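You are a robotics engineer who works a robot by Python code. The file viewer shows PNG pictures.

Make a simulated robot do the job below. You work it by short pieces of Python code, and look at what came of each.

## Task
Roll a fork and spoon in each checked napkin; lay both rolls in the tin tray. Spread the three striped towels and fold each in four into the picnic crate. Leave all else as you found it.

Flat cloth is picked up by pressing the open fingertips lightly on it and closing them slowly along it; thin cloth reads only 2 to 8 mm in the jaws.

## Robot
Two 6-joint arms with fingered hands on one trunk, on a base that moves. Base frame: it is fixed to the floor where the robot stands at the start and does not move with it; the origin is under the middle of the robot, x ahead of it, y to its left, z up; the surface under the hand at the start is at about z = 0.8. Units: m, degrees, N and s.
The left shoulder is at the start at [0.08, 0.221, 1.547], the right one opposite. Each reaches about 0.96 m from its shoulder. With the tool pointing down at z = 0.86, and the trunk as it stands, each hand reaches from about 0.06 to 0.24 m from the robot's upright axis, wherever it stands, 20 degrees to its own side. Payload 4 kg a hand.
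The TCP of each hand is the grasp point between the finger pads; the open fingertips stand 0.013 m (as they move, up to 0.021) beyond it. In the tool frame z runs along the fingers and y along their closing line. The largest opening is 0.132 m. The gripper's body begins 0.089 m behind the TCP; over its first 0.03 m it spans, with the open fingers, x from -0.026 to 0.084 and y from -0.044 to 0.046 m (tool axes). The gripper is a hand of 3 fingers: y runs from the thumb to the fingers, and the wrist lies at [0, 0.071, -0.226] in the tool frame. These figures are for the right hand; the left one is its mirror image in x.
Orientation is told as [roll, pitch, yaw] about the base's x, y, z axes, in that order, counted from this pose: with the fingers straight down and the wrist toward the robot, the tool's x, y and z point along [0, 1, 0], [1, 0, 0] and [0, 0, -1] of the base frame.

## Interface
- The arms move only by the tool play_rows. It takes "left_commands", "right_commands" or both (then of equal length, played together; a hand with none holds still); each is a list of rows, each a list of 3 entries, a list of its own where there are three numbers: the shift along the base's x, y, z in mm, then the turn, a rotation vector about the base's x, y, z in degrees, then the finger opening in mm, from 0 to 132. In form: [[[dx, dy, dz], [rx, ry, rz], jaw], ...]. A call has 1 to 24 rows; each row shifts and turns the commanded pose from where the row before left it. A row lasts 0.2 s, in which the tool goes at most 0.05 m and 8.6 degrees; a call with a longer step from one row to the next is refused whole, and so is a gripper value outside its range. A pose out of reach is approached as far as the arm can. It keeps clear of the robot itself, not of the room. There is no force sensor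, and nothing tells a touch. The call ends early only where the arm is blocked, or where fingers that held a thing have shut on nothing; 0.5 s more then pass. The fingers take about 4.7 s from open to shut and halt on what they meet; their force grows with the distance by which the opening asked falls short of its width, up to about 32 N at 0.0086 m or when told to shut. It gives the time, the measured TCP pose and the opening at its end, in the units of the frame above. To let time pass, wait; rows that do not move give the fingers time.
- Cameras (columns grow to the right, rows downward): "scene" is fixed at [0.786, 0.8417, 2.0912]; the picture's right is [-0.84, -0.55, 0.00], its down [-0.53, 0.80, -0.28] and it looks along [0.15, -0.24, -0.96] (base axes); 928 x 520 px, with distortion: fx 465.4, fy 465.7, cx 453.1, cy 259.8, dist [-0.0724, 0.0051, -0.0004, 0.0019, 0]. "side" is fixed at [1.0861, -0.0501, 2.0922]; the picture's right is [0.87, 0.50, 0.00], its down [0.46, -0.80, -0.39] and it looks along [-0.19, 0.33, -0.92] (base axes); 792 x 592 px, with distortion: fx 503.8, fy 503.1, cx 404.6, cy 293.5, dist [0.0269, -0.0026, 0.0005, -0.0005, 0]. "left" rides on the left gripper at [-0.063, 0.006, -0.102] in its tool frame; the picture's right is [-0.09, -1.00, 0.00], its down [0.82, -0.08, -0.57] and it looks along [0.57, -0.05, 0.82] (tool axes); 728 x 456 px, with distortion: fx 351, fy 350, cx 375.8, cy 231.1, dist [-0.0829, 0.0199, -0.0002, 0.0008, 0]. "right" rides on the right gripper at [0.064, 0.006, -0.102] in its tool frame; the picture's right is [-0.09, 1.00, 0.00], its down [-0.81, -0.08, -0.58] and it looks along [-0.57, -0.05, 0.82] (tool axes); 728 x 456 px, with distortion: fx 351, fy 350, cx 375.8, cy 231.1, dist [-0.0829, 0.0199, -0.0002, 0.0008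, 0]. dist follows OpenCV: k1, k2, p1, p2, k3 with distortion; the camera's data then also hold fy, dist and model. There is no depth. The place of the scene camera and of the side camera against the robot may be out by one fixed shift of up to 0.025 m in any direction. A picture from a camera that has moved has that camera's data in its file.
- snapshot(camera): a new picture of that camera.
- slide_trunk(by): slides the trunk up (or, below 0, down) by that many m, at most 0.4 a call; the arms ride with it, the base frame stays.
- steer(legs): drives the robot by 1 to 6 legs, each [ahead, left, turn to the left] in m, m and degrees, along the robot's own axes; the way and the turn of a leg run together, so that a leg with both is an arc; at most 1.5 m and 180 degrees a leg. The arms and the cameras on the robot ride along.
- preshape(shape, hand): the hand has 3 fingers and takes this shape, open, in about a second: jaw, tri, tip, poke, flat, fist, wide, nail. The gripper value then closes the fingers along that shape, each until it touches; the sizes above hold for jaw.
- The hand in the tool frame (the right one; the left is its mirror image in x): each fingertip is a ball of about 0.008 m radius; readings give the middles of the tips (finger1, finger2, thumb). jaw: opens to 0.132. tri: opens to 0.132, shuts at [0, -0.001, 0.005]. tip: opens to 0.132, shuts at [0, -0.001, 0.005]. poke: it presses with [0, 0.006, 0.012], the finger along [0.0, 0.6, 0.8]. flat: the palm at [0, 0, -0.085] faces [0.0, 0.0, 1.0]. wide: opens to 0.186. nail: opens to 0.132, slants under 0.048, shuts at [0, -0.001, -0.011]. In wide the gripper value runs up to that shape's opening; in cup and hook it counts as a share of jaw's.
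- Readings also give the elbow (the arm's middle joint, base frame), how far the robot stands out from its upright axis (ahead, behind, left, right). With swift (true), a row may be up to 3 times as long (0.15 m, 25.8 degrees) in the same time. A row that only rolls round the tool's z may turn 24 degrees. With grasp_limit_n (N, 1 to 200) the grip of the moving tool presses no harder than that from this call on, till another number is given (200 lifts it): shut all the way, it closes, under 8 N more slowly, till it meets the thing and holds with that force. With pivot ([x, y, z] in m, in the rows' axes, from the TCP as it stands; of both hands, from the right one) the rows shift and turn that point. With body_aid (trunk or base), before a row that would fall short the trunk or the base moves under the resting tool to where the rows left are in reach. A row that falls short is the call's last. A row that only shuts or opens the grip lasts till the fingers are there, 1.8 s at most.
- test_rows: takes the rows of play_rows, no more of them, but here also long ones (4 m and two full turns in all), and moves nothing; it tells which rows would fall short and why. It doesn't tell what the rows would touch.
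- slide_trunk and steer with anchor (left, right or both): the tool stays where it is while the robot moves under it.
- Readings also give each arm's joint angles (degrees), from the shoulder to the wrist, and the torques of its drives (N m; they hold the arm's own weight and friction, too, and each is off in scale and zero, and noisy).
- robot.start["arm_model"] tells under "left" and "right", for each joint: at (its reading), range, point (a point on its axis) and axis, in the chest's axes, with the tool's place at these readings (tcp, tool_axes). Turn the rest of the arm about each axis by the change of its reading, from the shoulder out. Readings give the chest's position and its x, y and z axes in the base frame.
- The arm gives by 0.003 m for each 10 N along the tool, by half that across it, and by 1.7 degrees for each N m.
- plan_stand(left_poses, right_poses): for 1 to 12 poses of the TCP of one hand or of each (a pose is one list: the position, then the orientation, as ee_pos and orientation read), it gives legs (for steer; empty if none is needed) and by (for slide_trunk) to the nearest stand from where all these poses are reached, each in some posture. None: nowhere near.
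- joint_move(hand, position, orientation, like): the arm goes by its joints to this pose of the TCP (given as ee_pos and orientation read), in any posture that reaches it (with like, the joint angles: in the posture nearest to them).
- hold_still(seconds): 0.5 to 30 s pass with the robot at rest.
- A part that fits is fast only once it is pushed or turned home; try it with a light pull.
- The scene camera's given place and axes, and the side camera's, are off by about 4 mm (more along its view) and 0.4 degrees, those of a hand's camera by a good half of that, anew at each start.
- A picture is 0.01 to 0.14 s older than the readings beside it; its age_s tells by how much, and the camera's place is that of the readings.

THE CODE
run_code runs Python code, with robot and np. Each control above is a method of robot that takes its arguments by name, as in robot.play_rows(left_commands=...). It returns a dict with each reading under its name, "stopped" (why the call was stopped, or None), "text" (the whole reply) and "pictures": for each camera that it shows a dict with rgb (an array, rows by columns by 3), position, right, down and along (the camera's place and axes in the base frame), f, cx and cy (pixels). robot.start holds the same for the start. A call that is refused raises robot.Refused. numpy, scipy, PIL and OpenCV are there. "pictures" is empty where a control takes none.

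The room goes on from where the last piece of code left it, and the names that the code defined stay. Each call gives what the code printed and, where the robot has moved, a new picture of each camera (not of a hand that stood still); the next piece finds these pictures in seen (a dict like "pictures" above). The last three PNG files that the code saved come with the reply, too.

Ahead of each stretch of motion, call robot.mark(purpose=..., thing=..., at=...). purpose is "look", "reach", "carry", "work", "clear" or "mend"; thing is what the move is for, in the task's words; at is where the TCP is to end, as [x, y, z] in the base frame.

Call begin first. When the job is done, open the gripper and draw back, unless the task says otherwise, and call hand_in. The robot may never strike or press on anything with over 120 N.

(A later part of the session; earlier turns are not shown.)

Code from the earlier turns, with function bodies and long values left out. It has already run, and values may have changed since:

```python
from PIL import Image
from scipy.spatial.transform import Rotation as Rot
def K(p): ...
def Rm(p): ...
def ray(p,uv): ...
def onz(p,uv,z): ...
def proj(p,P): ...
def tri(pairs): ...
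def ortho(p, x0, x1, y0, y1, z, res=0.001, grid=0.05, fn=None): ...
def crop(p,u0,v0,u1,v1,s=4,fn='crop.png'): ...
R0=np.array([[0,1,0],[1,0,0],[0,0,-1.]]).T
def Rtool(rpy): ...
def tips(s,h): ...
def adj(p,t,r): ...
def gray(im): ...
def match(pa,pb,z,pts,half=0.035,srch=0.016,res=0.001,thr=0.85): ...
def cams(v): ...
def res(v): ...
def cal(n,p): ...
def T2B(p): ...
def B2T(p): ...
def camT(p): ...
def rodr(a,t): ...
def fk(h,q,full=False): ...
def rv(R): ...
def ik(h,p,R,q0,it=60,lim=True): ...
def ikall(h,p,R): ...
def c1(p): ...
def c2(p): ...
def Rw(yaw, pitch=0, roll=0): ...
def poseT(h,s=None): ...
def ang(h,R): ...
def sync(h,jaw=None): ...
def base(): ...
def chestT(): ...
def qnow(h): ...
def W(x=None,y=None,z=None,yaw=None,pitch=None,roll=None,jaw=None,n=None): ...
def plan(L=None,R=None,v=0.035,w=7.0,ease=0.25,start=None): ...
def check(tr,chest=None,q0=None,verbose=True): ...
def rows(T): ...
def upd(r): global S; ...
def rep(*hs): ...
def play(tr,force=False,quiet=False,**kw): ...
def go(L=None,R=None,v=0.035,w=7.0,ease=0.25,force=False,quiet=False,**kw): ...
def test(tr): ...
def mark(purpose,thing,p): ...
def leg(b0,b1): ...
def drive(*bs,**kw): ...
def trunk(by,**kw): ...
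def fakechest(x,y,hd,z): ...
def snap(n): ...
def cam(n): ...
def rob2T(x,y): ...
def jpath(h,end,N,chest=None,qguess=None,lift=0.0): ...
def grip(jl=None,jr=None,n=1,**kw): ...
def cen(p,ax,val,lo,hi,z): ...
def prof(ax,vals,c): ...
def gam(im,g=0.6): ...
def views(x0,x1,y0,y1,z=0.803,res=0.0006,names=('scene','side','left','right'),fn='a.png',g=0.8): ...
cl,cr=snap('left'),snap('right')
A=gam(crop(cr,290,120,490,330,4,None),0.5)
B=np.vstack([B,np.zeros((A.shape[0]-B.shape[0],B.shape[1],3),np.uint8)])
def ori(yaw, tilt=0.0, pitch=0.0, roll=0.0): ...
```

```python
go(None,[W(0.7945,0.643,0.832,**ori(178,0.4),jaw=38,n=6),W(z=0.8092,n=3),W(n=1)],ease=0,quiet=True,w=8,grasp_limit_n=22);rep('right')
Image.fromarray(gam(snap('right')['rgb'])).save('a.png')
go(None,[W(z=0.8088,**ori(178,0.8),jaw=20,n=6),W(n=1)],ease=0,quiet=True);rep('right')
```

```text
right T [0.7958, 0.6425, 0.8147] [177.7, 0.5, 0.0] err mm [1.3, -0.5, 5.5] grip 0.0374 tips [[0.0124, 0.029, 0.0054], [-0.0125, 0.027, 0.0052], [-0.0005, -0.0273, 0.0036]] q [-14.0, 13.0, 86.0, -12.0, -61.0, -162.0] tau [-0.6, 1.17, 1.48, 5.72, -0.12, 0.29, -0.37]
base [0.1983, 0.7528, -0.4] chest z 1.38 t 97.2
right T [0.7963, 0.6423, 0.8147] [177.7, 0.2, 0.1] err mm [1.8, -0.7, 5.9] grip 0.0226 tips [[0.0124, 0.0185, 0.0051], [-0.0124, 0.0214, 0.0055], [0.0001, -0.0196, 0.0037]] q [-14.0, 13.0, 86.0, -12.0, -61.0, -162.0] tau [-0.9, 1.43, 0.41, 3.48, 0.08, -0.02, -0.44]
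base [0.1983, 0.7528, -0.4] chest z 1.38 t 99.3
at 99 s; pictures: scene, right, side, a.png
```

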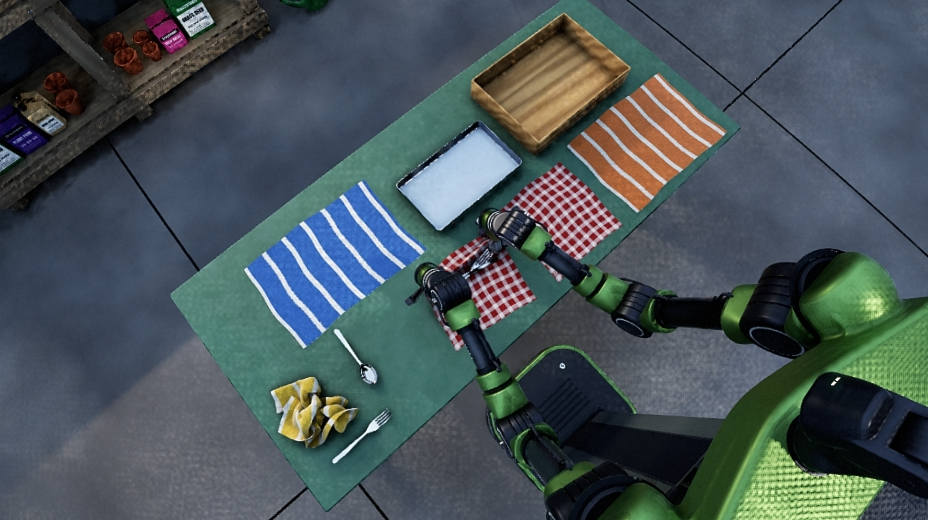

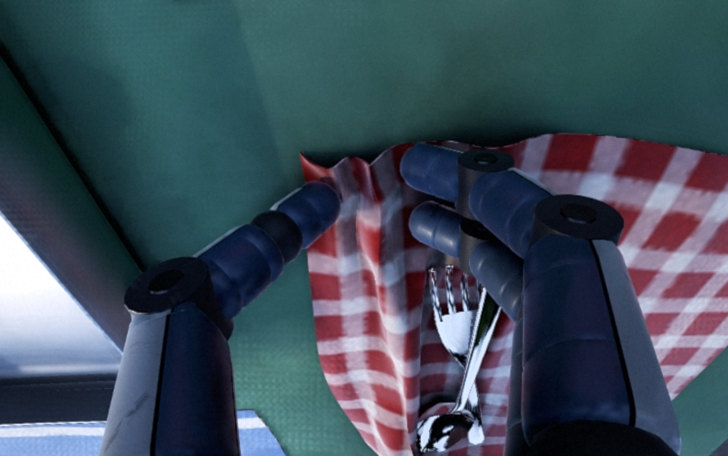

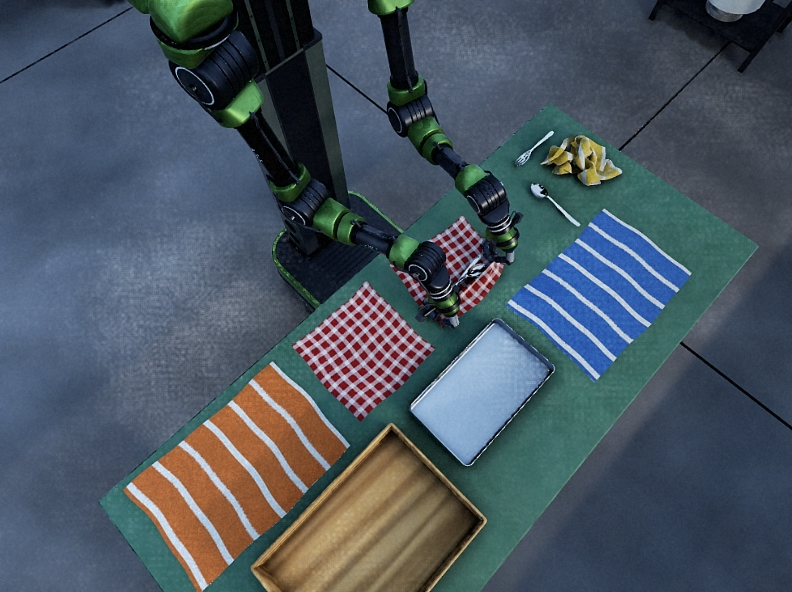

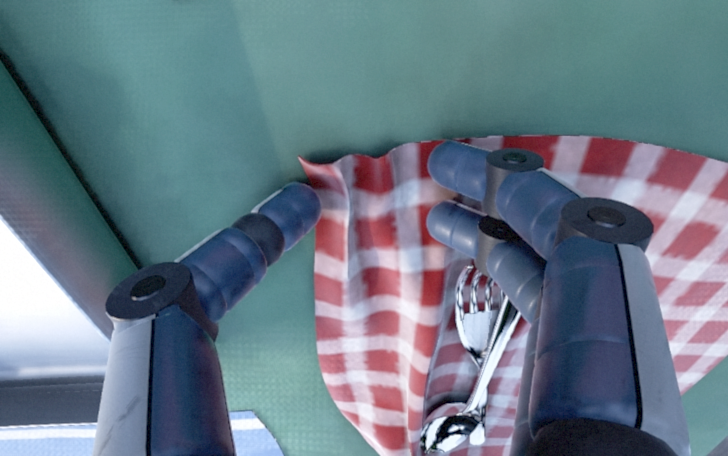

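```python
go(None,[W(z=0.8088,**ori(178,2.4),jaw=8,n=4),W(n=1)],ease=0,quiet=True);rep('right')
cl,cr=snap('left'),snap('right')
A=gam(crop(cr,280,120,480,330,4,None),0.5);B=gam(crop(cl,250,320,450,456,4,None),0.6);B=np.vstack([B,np.zeros((A.shape[0]-B.shape[0],B.shape[1],3),np.uint8)]);Image.fromarray(np.hstack([A,B])).save('a.png')
```

```text
right T [0.7954, 0.642, 0.8121] [178.2, 2.1, -0.2] err mm [0.9, -1.0, 3.3] grip 0.0086 tips [[0.0124, 0.007, 0.0034], [-0.0125, 0.0065, 0.0025], [0.0005, -0.0049, 0.0002]] q [-14.0, 14.0, 85.0, -11.0, -62.0, -163.0] tau [-0.25, 3.85, 1.38, 6.47, 0.12, 0.42, -0.37]
base [0.1983, 0.7528, -0.4] chest z 1.38 t 100.9
at 101 s; pictures: scene, right, side, a.png
```

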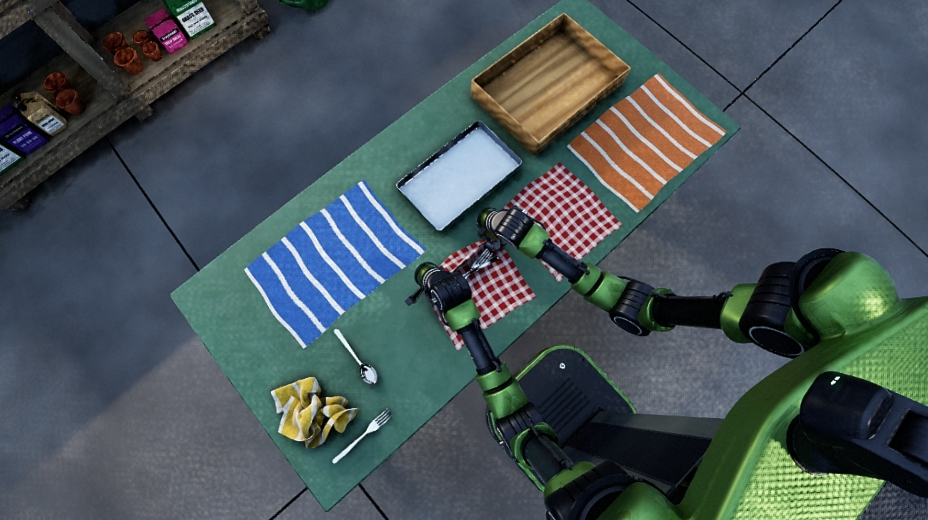

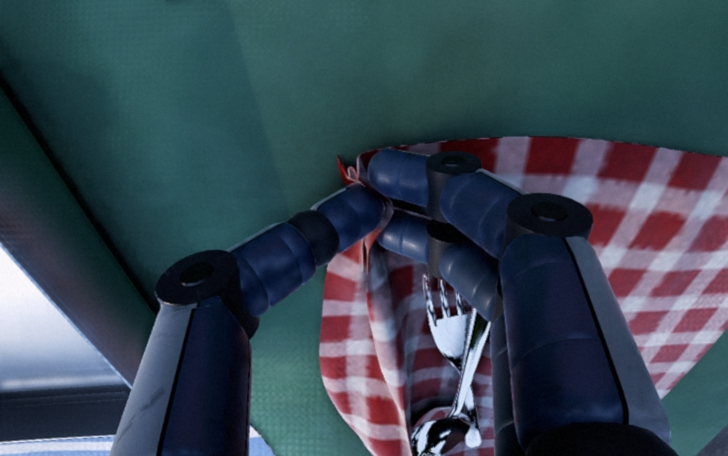

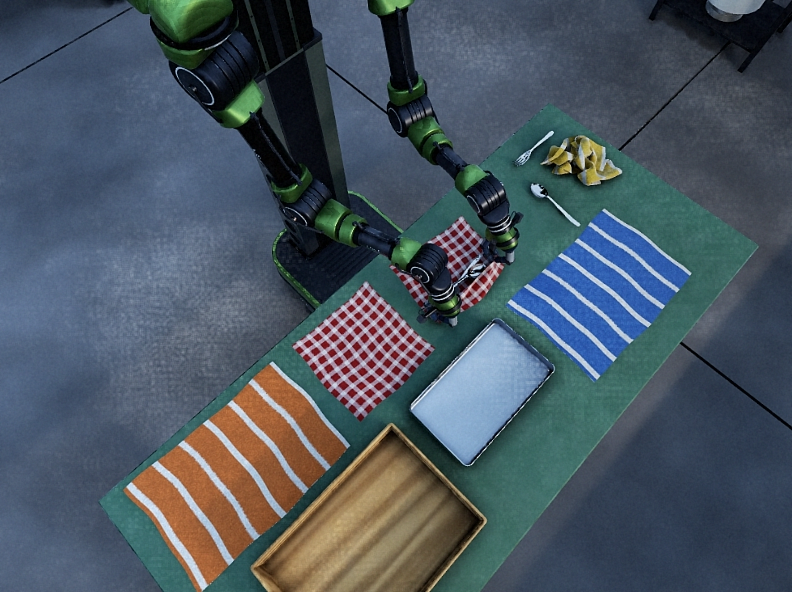

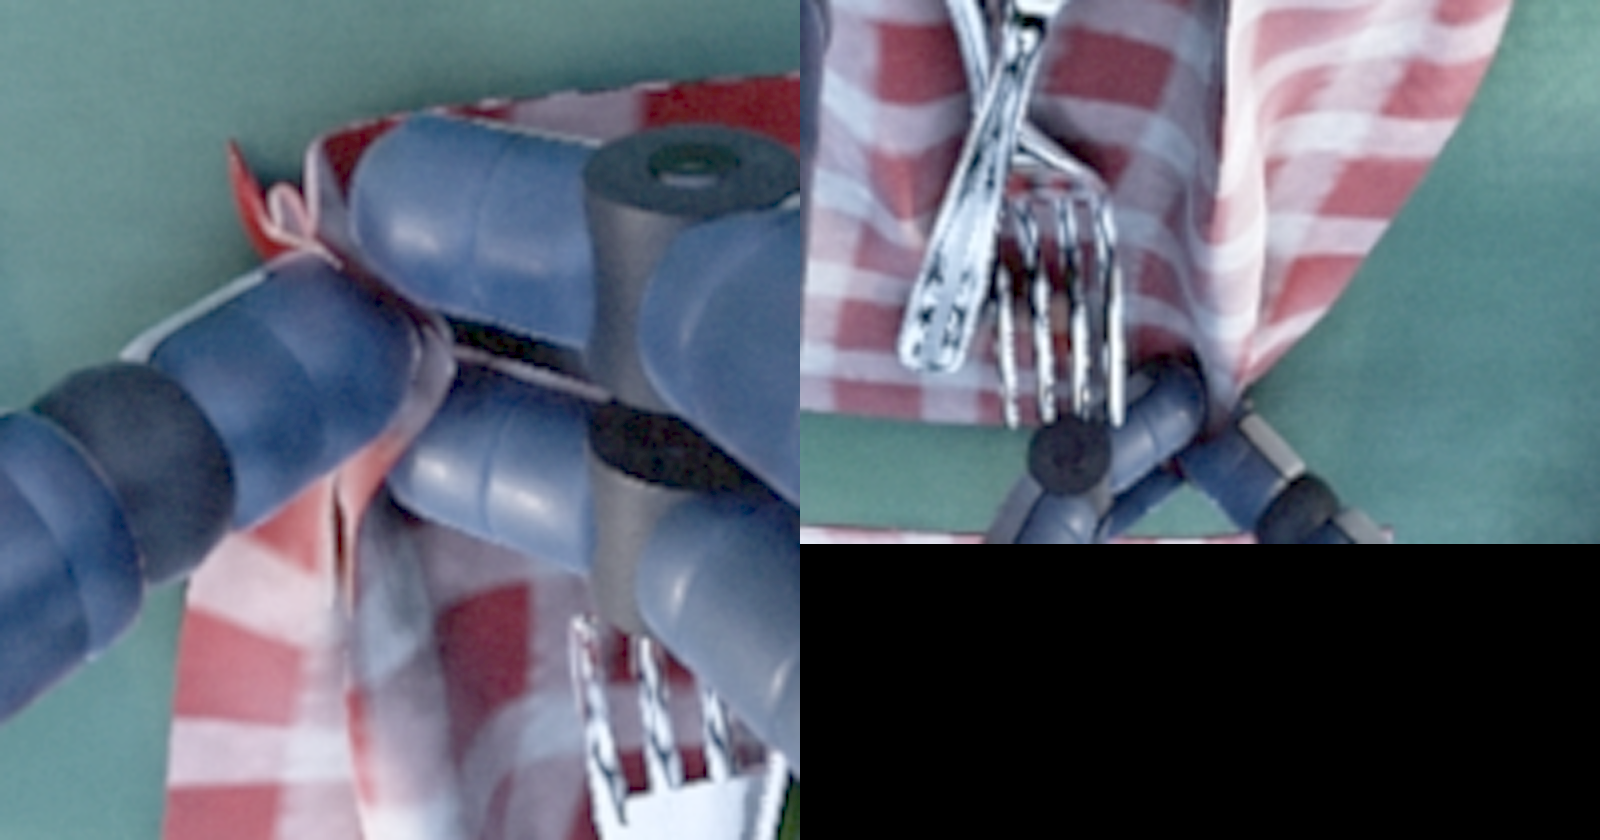

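```python
grip(None,0,grasp_limit_n=16)
mark('work','checked napkin',[0.752,0.870,0.836])
go([W(0.790,0.869,0.840,pitch=-6,n=3),W(0.773,0.870,0.846,pitch=-20,n=2),W(0.752,0.871,0.838,pitch=-35,n=2.5)],
   [W(0.783,0.643,0.836,178,-6,0,n=3),W(0.762,0.644,0.846,pitch=-20,n=2),W(0.737,0.646,0.838,pitch=-35,n=2.5)],v=0.012);rep()
```

```text
left 9 rows err 0.0001 margin [88.0, 55.0, 43.0, 117.0, 54.0, 7.0] maxstep 11.0 end [-19.0, -11.0, 103.0, -47.0, -26.0, -131.0]
right 9 rows err 0.0001 margin [84.0, 54.0, 42.0, 111.0, 53.0, 10.0] maxstep 12.0 end [-23.0, -12.0, 104.0, -53.0, -30.0, -123.0]
arm gap (axes) 0.223
left T [0.7524, 0.8715, 0.8383] [-180.1, -34.9, -0.1] err mm [0.4, 0.5, 0.3] grip 0.0051 tips [[-0.0118, 0.0057, 0.0032], [0.0114, 0.0061, 0.0023], [-0.0002, -0.004, 0.0004]] q [-19.0, -12.0, 104.0, -46.0, -26.0, -132.0] tau [1.27, 4.61, -0.13, 7.91, -0.17, 0.62, 0.09]
right T [0.7375, 0.6447, 0.8374] [178.1, -35.1, -0.0] err mm [0.5, -1.3, -0.6] grip 0.0047 tips [[0.0126, 0.0064, 0.0038], [-0.0115, 0.0063, 0.003], [-0.0002, -0.0046, 0.0008]] q [-23.0, -12.0, 105.0, -53.0, -29.0, -123.0] tau [0.0, -0.48, 1.75, 10.92, -0.17, 0.53, -0.37]
base [0.1983, 0.7528, -0.4] chest z 1.3799 t 104.1
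at 104 s; pictures: scene, right, left, side
```

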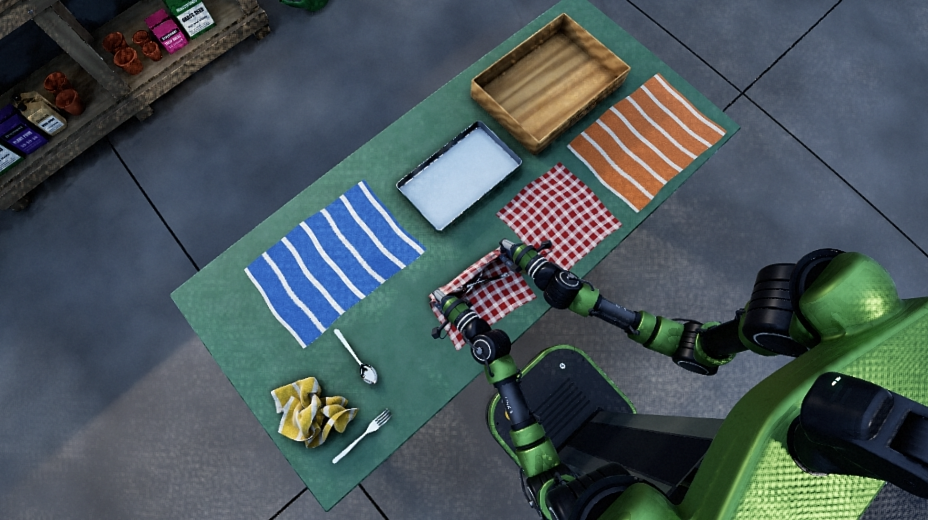

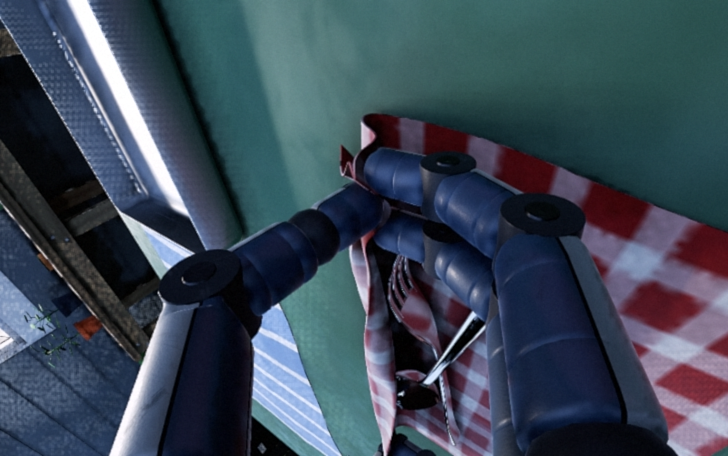

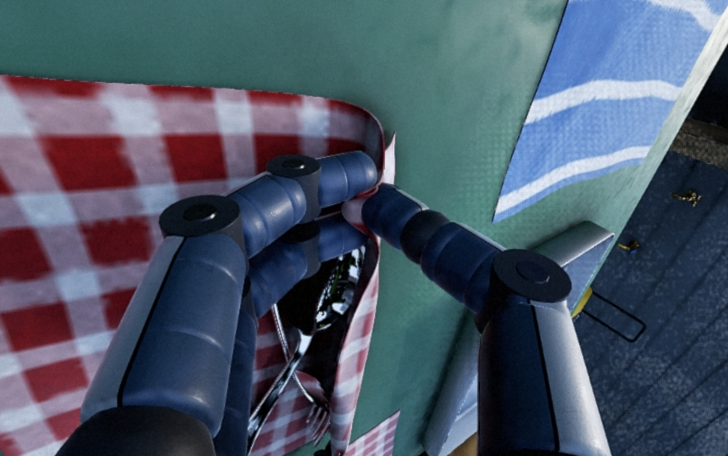

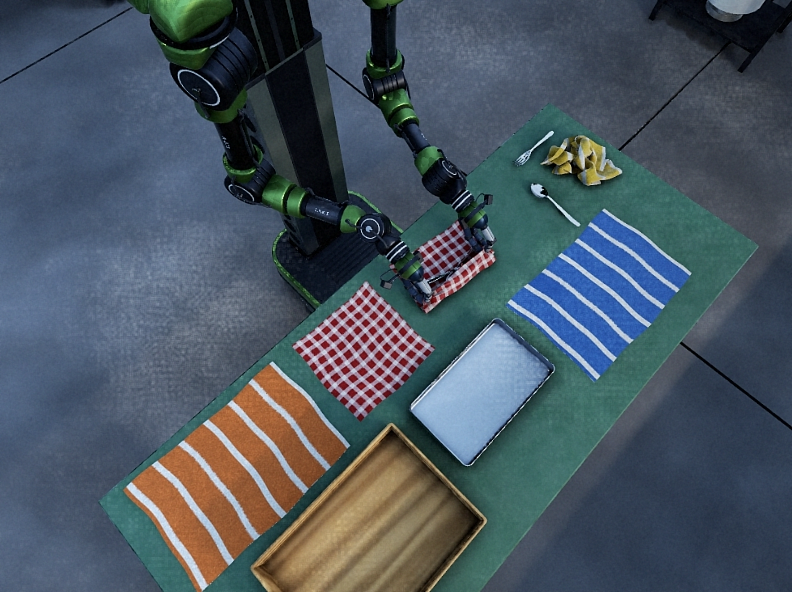

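```python
views(0.55,0.85,0.58,0.95,z=0.815,names=('scene','side'),res=0.0005)
cl,cr=snap('left'),snap('right')
A=gam(crop(cr,320,200,540,456,4,None),0.5);B=gam(crop(cl,200,200,420,456,4,None),0.5);Image.fromarray(np.hstack([A,B])).save('b.png')
```

```text
at 106 s; pictures: a.png, b.png
```

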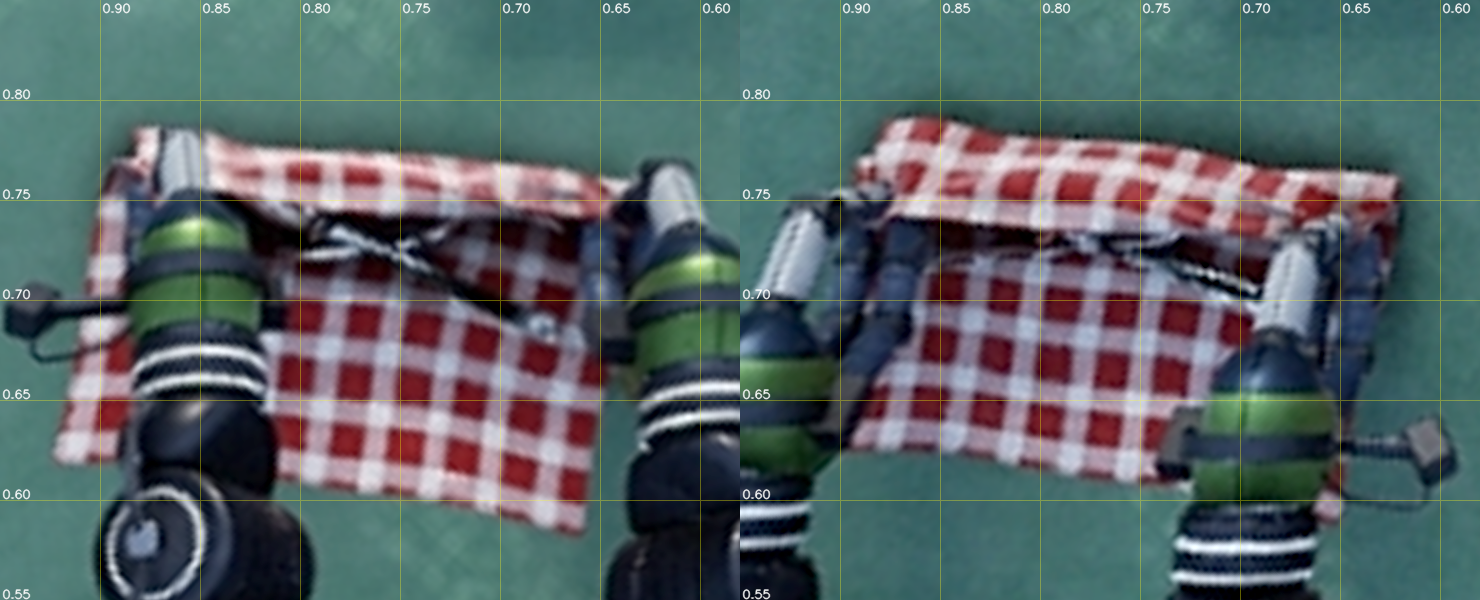

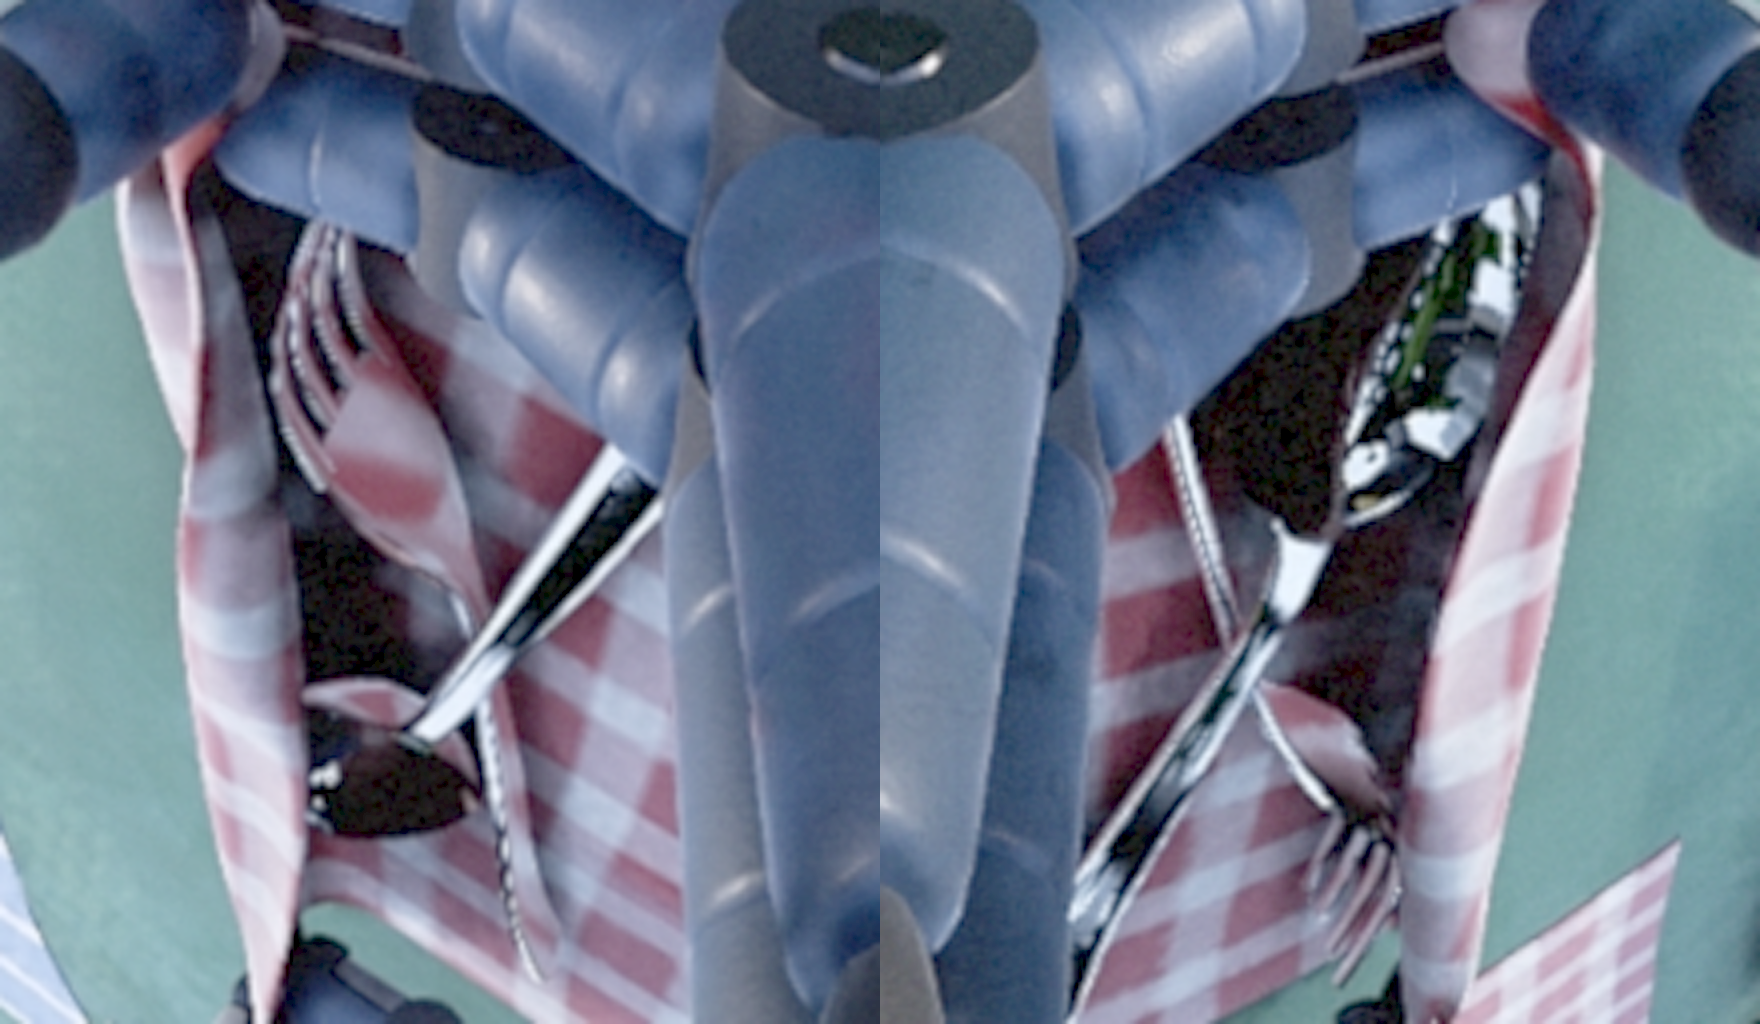

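```python
go([W(0.736,0.872,0.828,pitch=-40,n=3)],[W(0.722,0.646,0.826,pitch=-40,n=3)],quiet=True)
mark('clear','checked napkin',[0.70,0.872,0.85])
grip(16,16)
go([W(0.715,0.874,0.836,pitch=-36,jaw=19,n=2),W(0.672,0.882,0.85,-186,-12,0,jaw=22,n=3.5)],[W(0.70,0.646,0.836,pitch=-36,jaw=19,n=2),W(0.635,0.672,0.85,172,-12,0,jaw=22,n=3.5)]);rep()
views(0.55,0.85,0.58,0.95,z=0.803,res=0.0006)
```

```text
left 7 rows err 0.0001 margin [86.0, 49.0, 30.0, 95.0, 61.0, 4.0] maxstep 13.0 end [-16.0, -13.0, 117.0, -11.0, -54.0, -168.0]
right 7 rows err 0.0001 margin [76.0, 48.0, 29.0, 91.0, 52.0, 35.0] maxstep 11.0 end [-31.0, -13.0, 118.0, -32.0, -63.0, -137.0]
arm gap (axes) 0.211
left T [0.6713, 0.8826, 0.8511] [-186.1, -11.8, -0.2] err mm [-0.7, 0.6, 1.1] grip 0.0226 tips [[-0.0121, 0.0193, 0.0057], [0.0115, 0.0192, 0.0052], [0.0006, -0.02, 0.0048]] q [-16.0, -13.0, 118.0, -11.0, -54.0, -168.0] tau [1.32, 4.78, -0.44, 6.51, -0.09, 0.87, 0.1]
right T [0.6351, 0.671, 0.85] [172.0, -12.1, -0.1] err mm [0.1, -1.0, -0.0] grip 0.0211 tips [[0.0124, 0.0193, 0.0047], [-0.0117, 0.0192, 0.0063], [-0.0002, -0.0202, 0.004]] q [-32.0, -14.0, 118.0, -33.0, -64.0, -136.0] tau [-0.15, -1.02, 0.76, 9.06, -0.27, 0.53, -0.37]
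base [0.1983, 0.7528, -0.4] chest z 1.3799 t 110.7
at 111 s; pictures: scene, right, left, side, a.png
```

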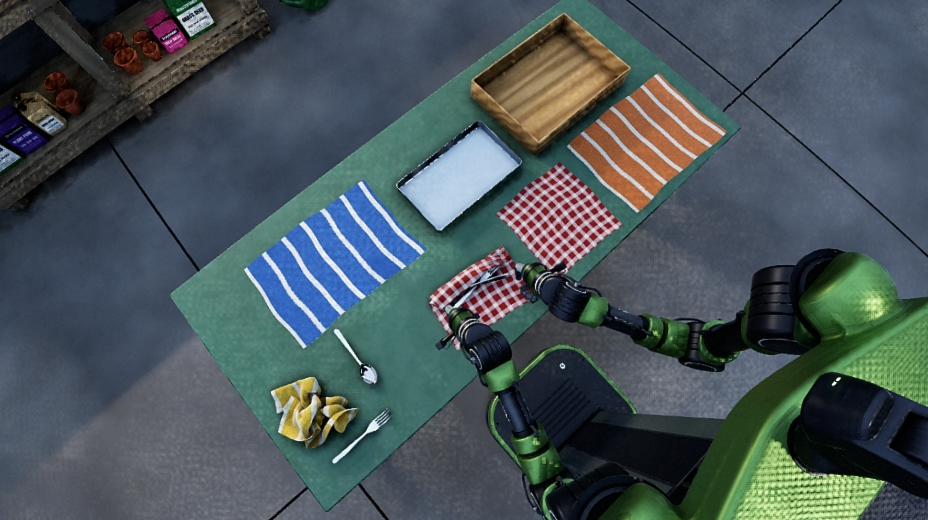

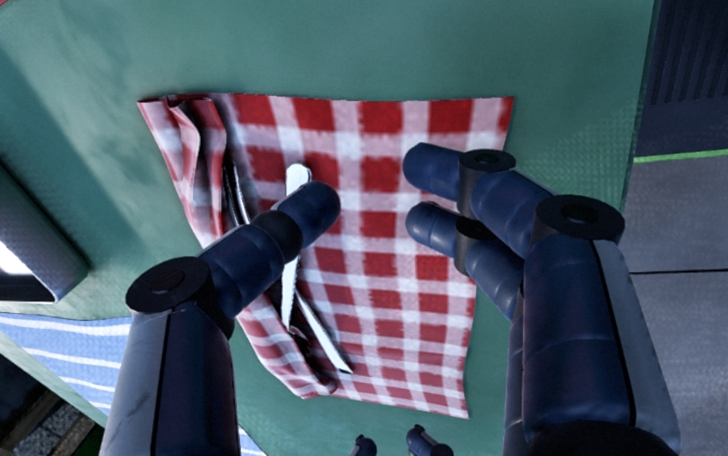

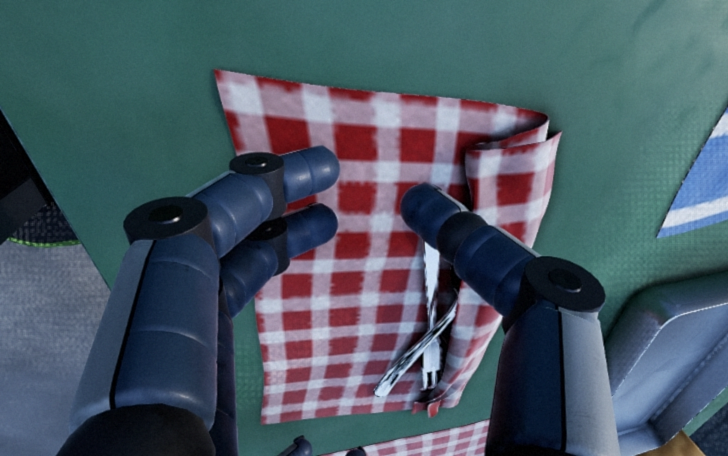

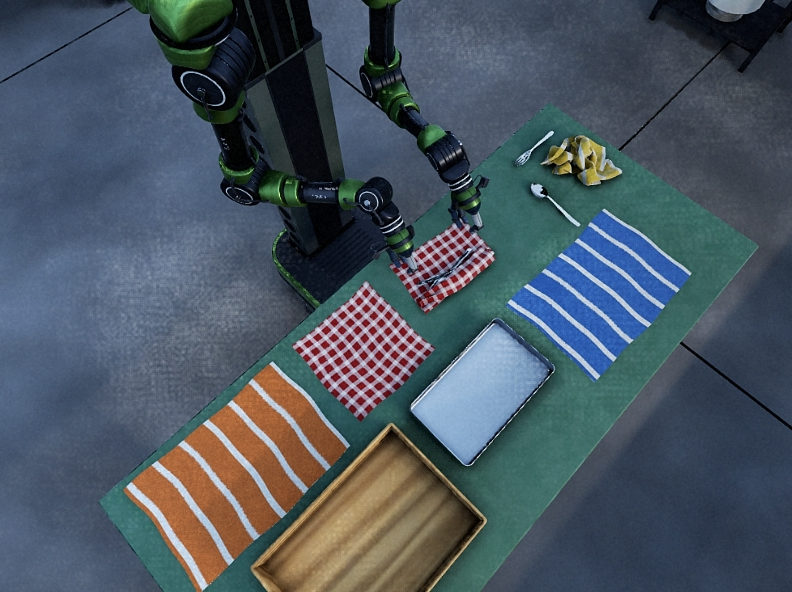

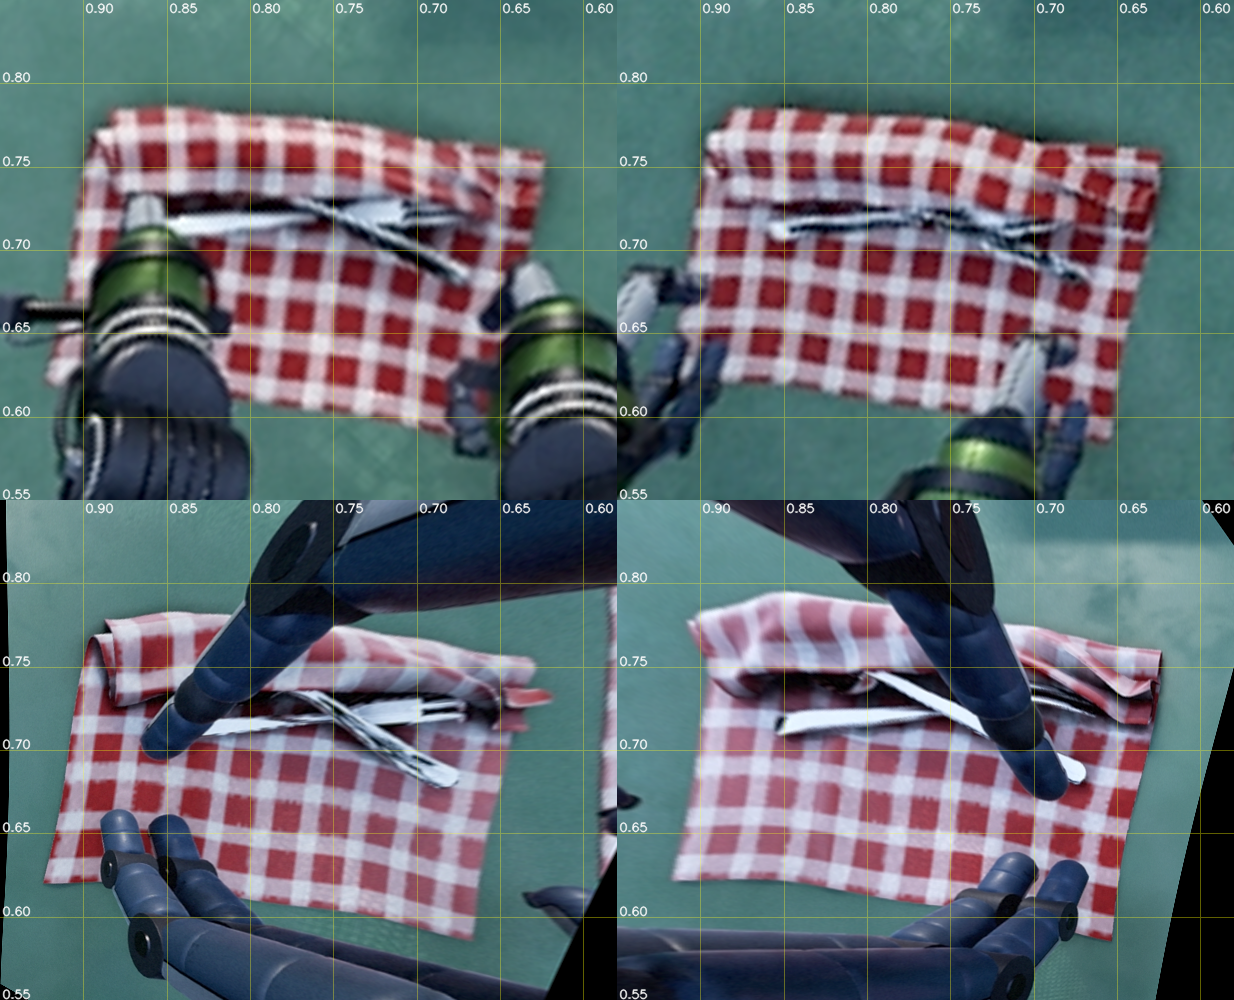

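```python
cl,cr,a_,b_=snap('left'),snap('right'),snap('scene'),snap('side')
A=gam(crop(cr,120,80,270,230,4,None),0.6);B=gam(crop(cl,440,90,590,240,4,None),0.6)
C=gam(crop(cl,360,290,510,440,4,None),0.6);D=gam(crop(cr,230,280,380,430,4,None),0.6)
Image.fromarray(np.vstack([np.hstack([A,B]),np.hstack([C,D])])).save('a.png')
for n,pp in [('Lcorner',[(cl,(562,131)),(cr,(302,398))]),('Lfold',[(cl,(548,118)),(cr,(303,398))]),('Rcorner',[(cr,(137,101)),(cl,(452,406))]),('spoon end',[(cr,(298,165)),(cl,(378,394))])]:
    X,e=tri(pp);print(n,X.round(4),np.round(e,4))
```

```text
Lcorner [0.7691 0.8911 0.8115] [0.0018 0.0018]
Lfold [0.7675 0.8951 0.8073] [0.0019 0.0019]
Rcorner [0.7548 0.6233 0.8022] [0.0032 0.0032]
spoon end [0.6839 0.671  0.7999] [0.0024 0.0024]
at 111 s; pictures: a.png
```

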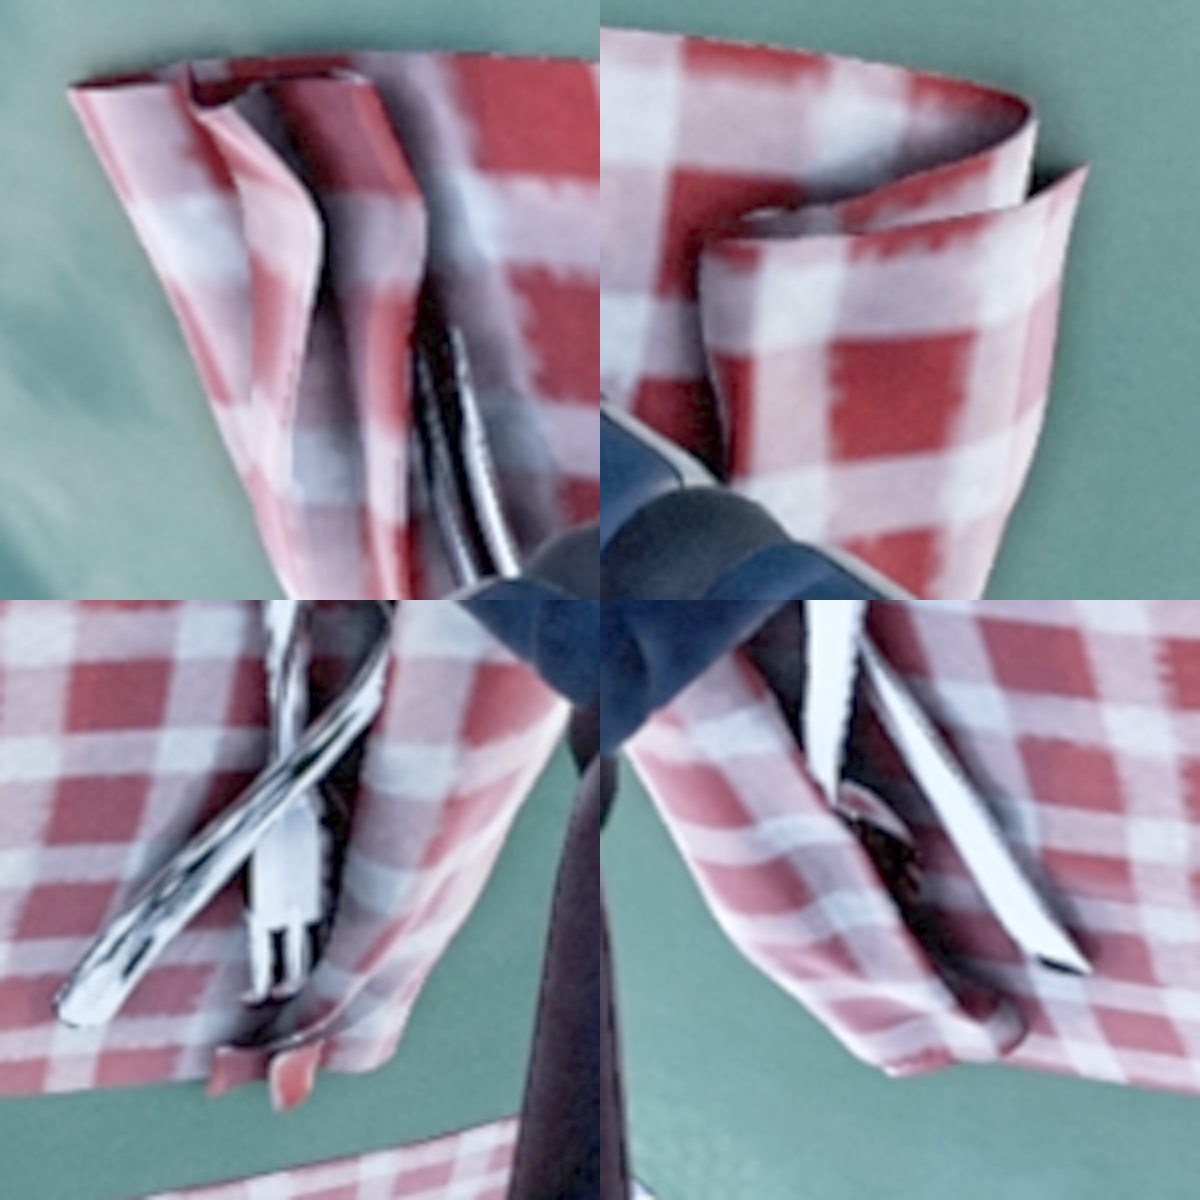

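```python
mark('mend','checked napkin',[0.734,0.881,0.811])
go([W(0.734,0.881,0.838,**ori(-182,-0.5),jaw=42,n=5),W(z=0.8115,n=3),W(n=1)],[W(0.715,0.640,0.838,**ori(176,-1.5),jaw=35,n=5),W(z=0.8115,n=3),W(n=1)],ease=0.1,grasp_limit_n=30);rep()
Image.fromarray(np.hstack([gam(snap('right')['rgb']),gam(snap('left')['rgb'])])).save('a.png')
go([W(0.736,**ori(-182,0.8),jaw=82,n=9),W(n=1)],[W(0.731,0.638,**ori(176,0.3),jaw=70,n=9),W(n=1)],ease=0,quiet=True);rep()
```

```text
left 10 rows err 0.0000 margin [91.0, 53.0, 30.0, 153.0, 49.0, 3.0] maxstep 5.0 end [-13.0, 3.0, 98.0, -8.0, -61.0, -168.0]
right 10 rows err 0.0000 margin [76.0, 53.0, 29.0, 132.0, 48.0, 14.0] maxstep 7.0 end [-18.0, 1.0, 100.0, -16.0, -63.0, -156.0]
arm gap (axes) 0.211
left T [0.7337, 0.8811, 0.8146] [-182.0, -0.6, 0.1] err mm [-0.3, 0.1, 3.1] grip 0.0421 tips [[-0.0123, 0.0287, 0.0051], [0.0117, 0.0293, 0.0052], [0.0, -0.0295, 0.0036]] q [-13.0, 2.0, 100.0, -8.0, -62.0, -168.0] tau [2.47, 7.55, -0.01, 4.04, 0.09, 0.36, 0.01]
right T [0.7154, 0.6386, 0.815] [176.1, -1.6, -0.3] err mm [0.4, -1.4, 3.5] grip 0.0335 tips [[0.0124, 0.0246, 0.0047], [-0.0121, 0.0248, 0.0053], [0.0007, -0.0263, 0.004]] q [-18.0, 0.0, 102.0, -16.0, -63.0, -157.0] tau [-1.04, 0.02, 1.47, 6.38, 0.27, 0.41, -0.21]
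base [0.1983, 0.7528, -0.4] chest z 1.3802 t 112.9
left T [0.736, 0.8814, 0.814] [-182.0, 0.7, -0.1] err mm [0.0, 0.4, 2.5] grip 0.0601 tips [[-0.0122, 0.0408, 0.0043], [0.0124, 0.0407, 0.0047], [0.0, -0.0366, 0.004]] q [-12.0, 3.0, 99.0, -8.0, -63.0, -168.0] tau [1.43, 8.01, -0.11, 4.92, 0.05, 0.32, 0.01]
right T [0.7315, 0.6373, 0.8142] [176.1, 0.3, 0.4] err mm [0.5, -0.7, 2.7] grip 0.0698 tips [[0.0118, 0.0411, 0.0053], [-0.0119, 0.0428, 0.0052], [0.0002, -0.0445, 0.0037]] q [-16.0, 4.0, 98.0, -14.0, -64.0, -158.0] tau [-0.04, 1.39, 1.26, 6.81, -0.18, 0.45, -0.39]
base [0.1983, 0.7528, -0.4] chest z 1.38 t 115.4
at 115 s; pictures: scene, right, left, side, a.png
```

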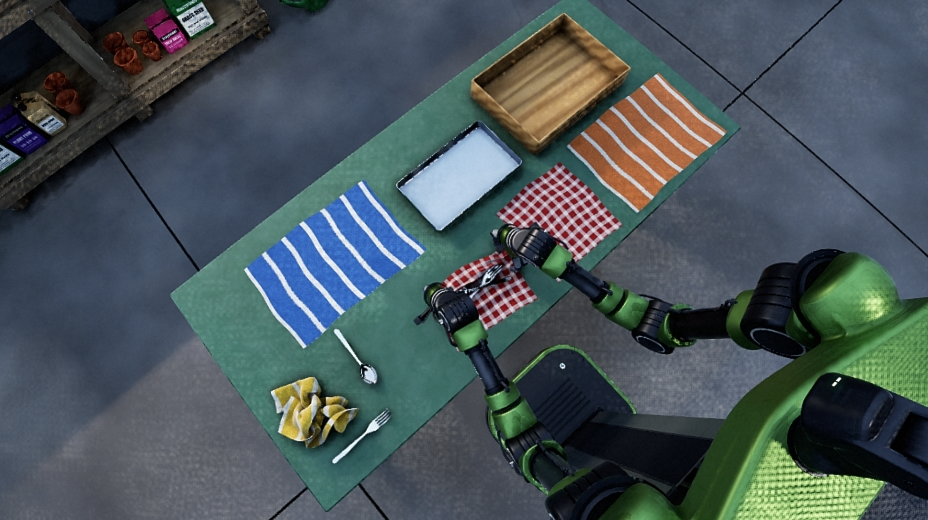

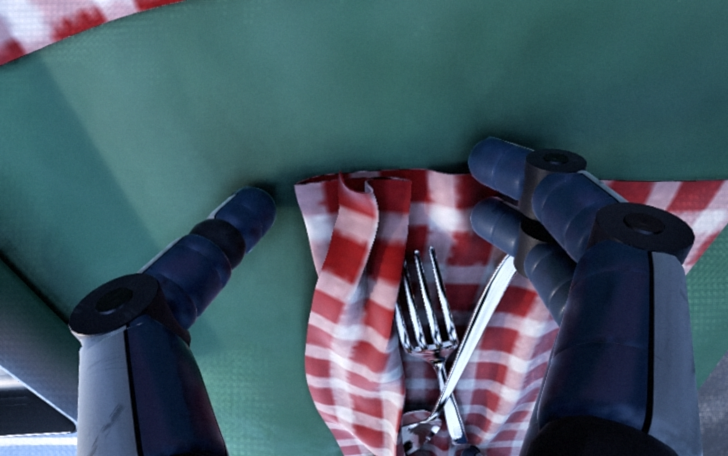

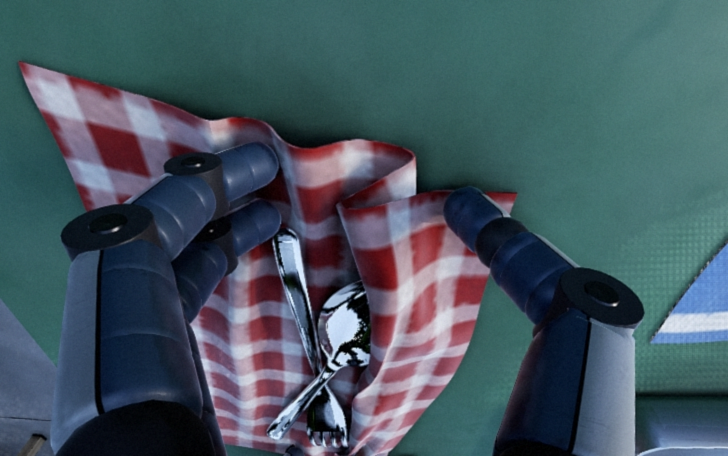

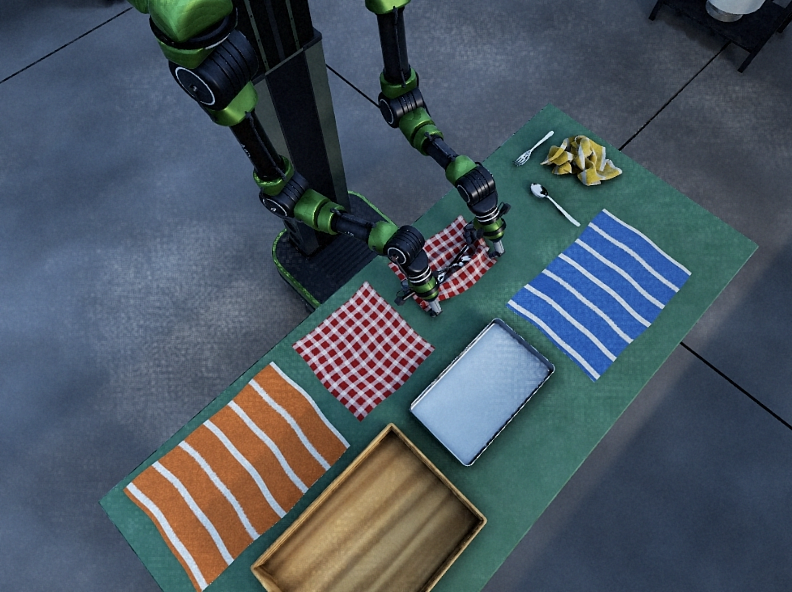

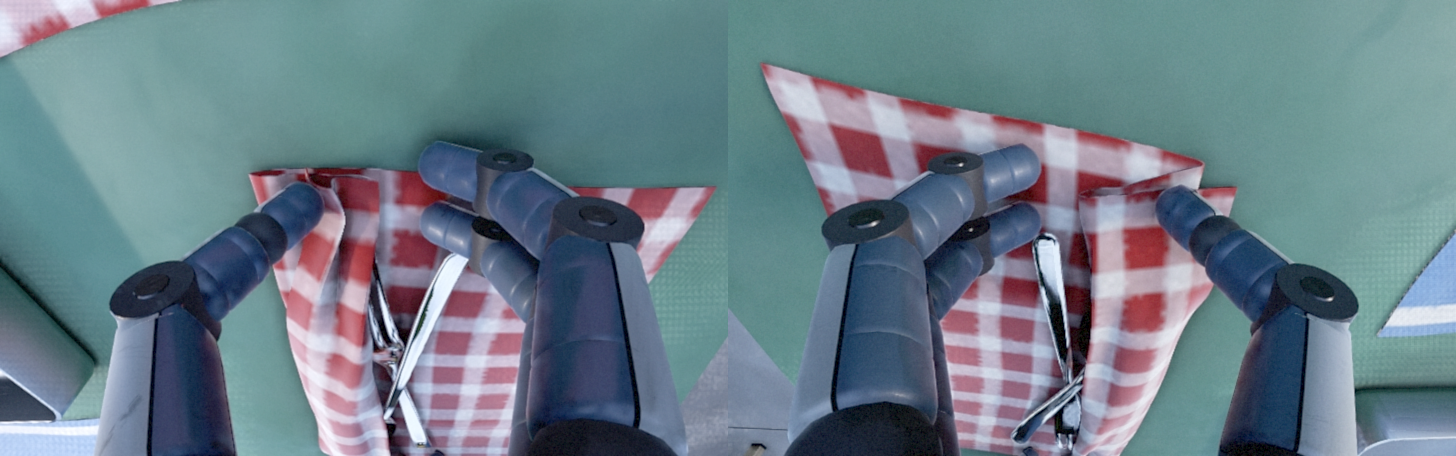

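```python
cl,cr=snap('left'),snap('right')
A=gam(crop(cr,280,150,460,330,5,None),0.6);B=gam(crop(cl,270,330,450,456,5,None),0.6);B=np.vstack([B,np.zeros((A.shape[0]-B.shape[0],B.shape[1],3),np.uint8)]);Image.fromarray(np.hstack([A,B])).save('a.png')
for z in(0.803,0.81,0.817): print(z,onz(cr,[(296,185),(343,178),(368,183),(377,215),(410,180),(360,280),(415,250)],z).round(3)[:,:2].tolist())
rep('left')
```

```text
0.803 [[0.759, 0.628], [0.741, 0.628], [0.733, 0.631], [0.732, 0.645], [0.718, 0.633], [0.745, 0.678], [0.719, 0.665]]
0.81 [[0.756, 0.624], [0.74, 0.625], [0.732, 0.628], [0.731, 0.641], [0.718, 0.629], [0.743, 0.671], [0.719, 0.659]]
0.817 [[0.754, 0.621], [0.739, 0.621], [0.732, 0.624], [0.731, 0.636], [0.718, 0.625], [0.742, 0.665], [0.72, 0.654]]
left T [0.736, 0.8814, 0.814] [-182.0, 0.7, -0.1] err mm [0.0, 0.4, 2.5] grip 0.0601 tips [[-0.0122, 0.0408, 0.0043], [0.0124, 0.0407, 0.0047], [0.0, -0.0366, 0.004]] q [-12.0, 3.0, 99.0, -8.0, -63.0, -168.0] tau [1.43, 8.01, -0.11, 4.92, 0.05, 0.32, 0.01]
base [0.1983, 0.7528, -0.4] chest z 1.38 t 115.4
at 115 s; pictures: a.png
```

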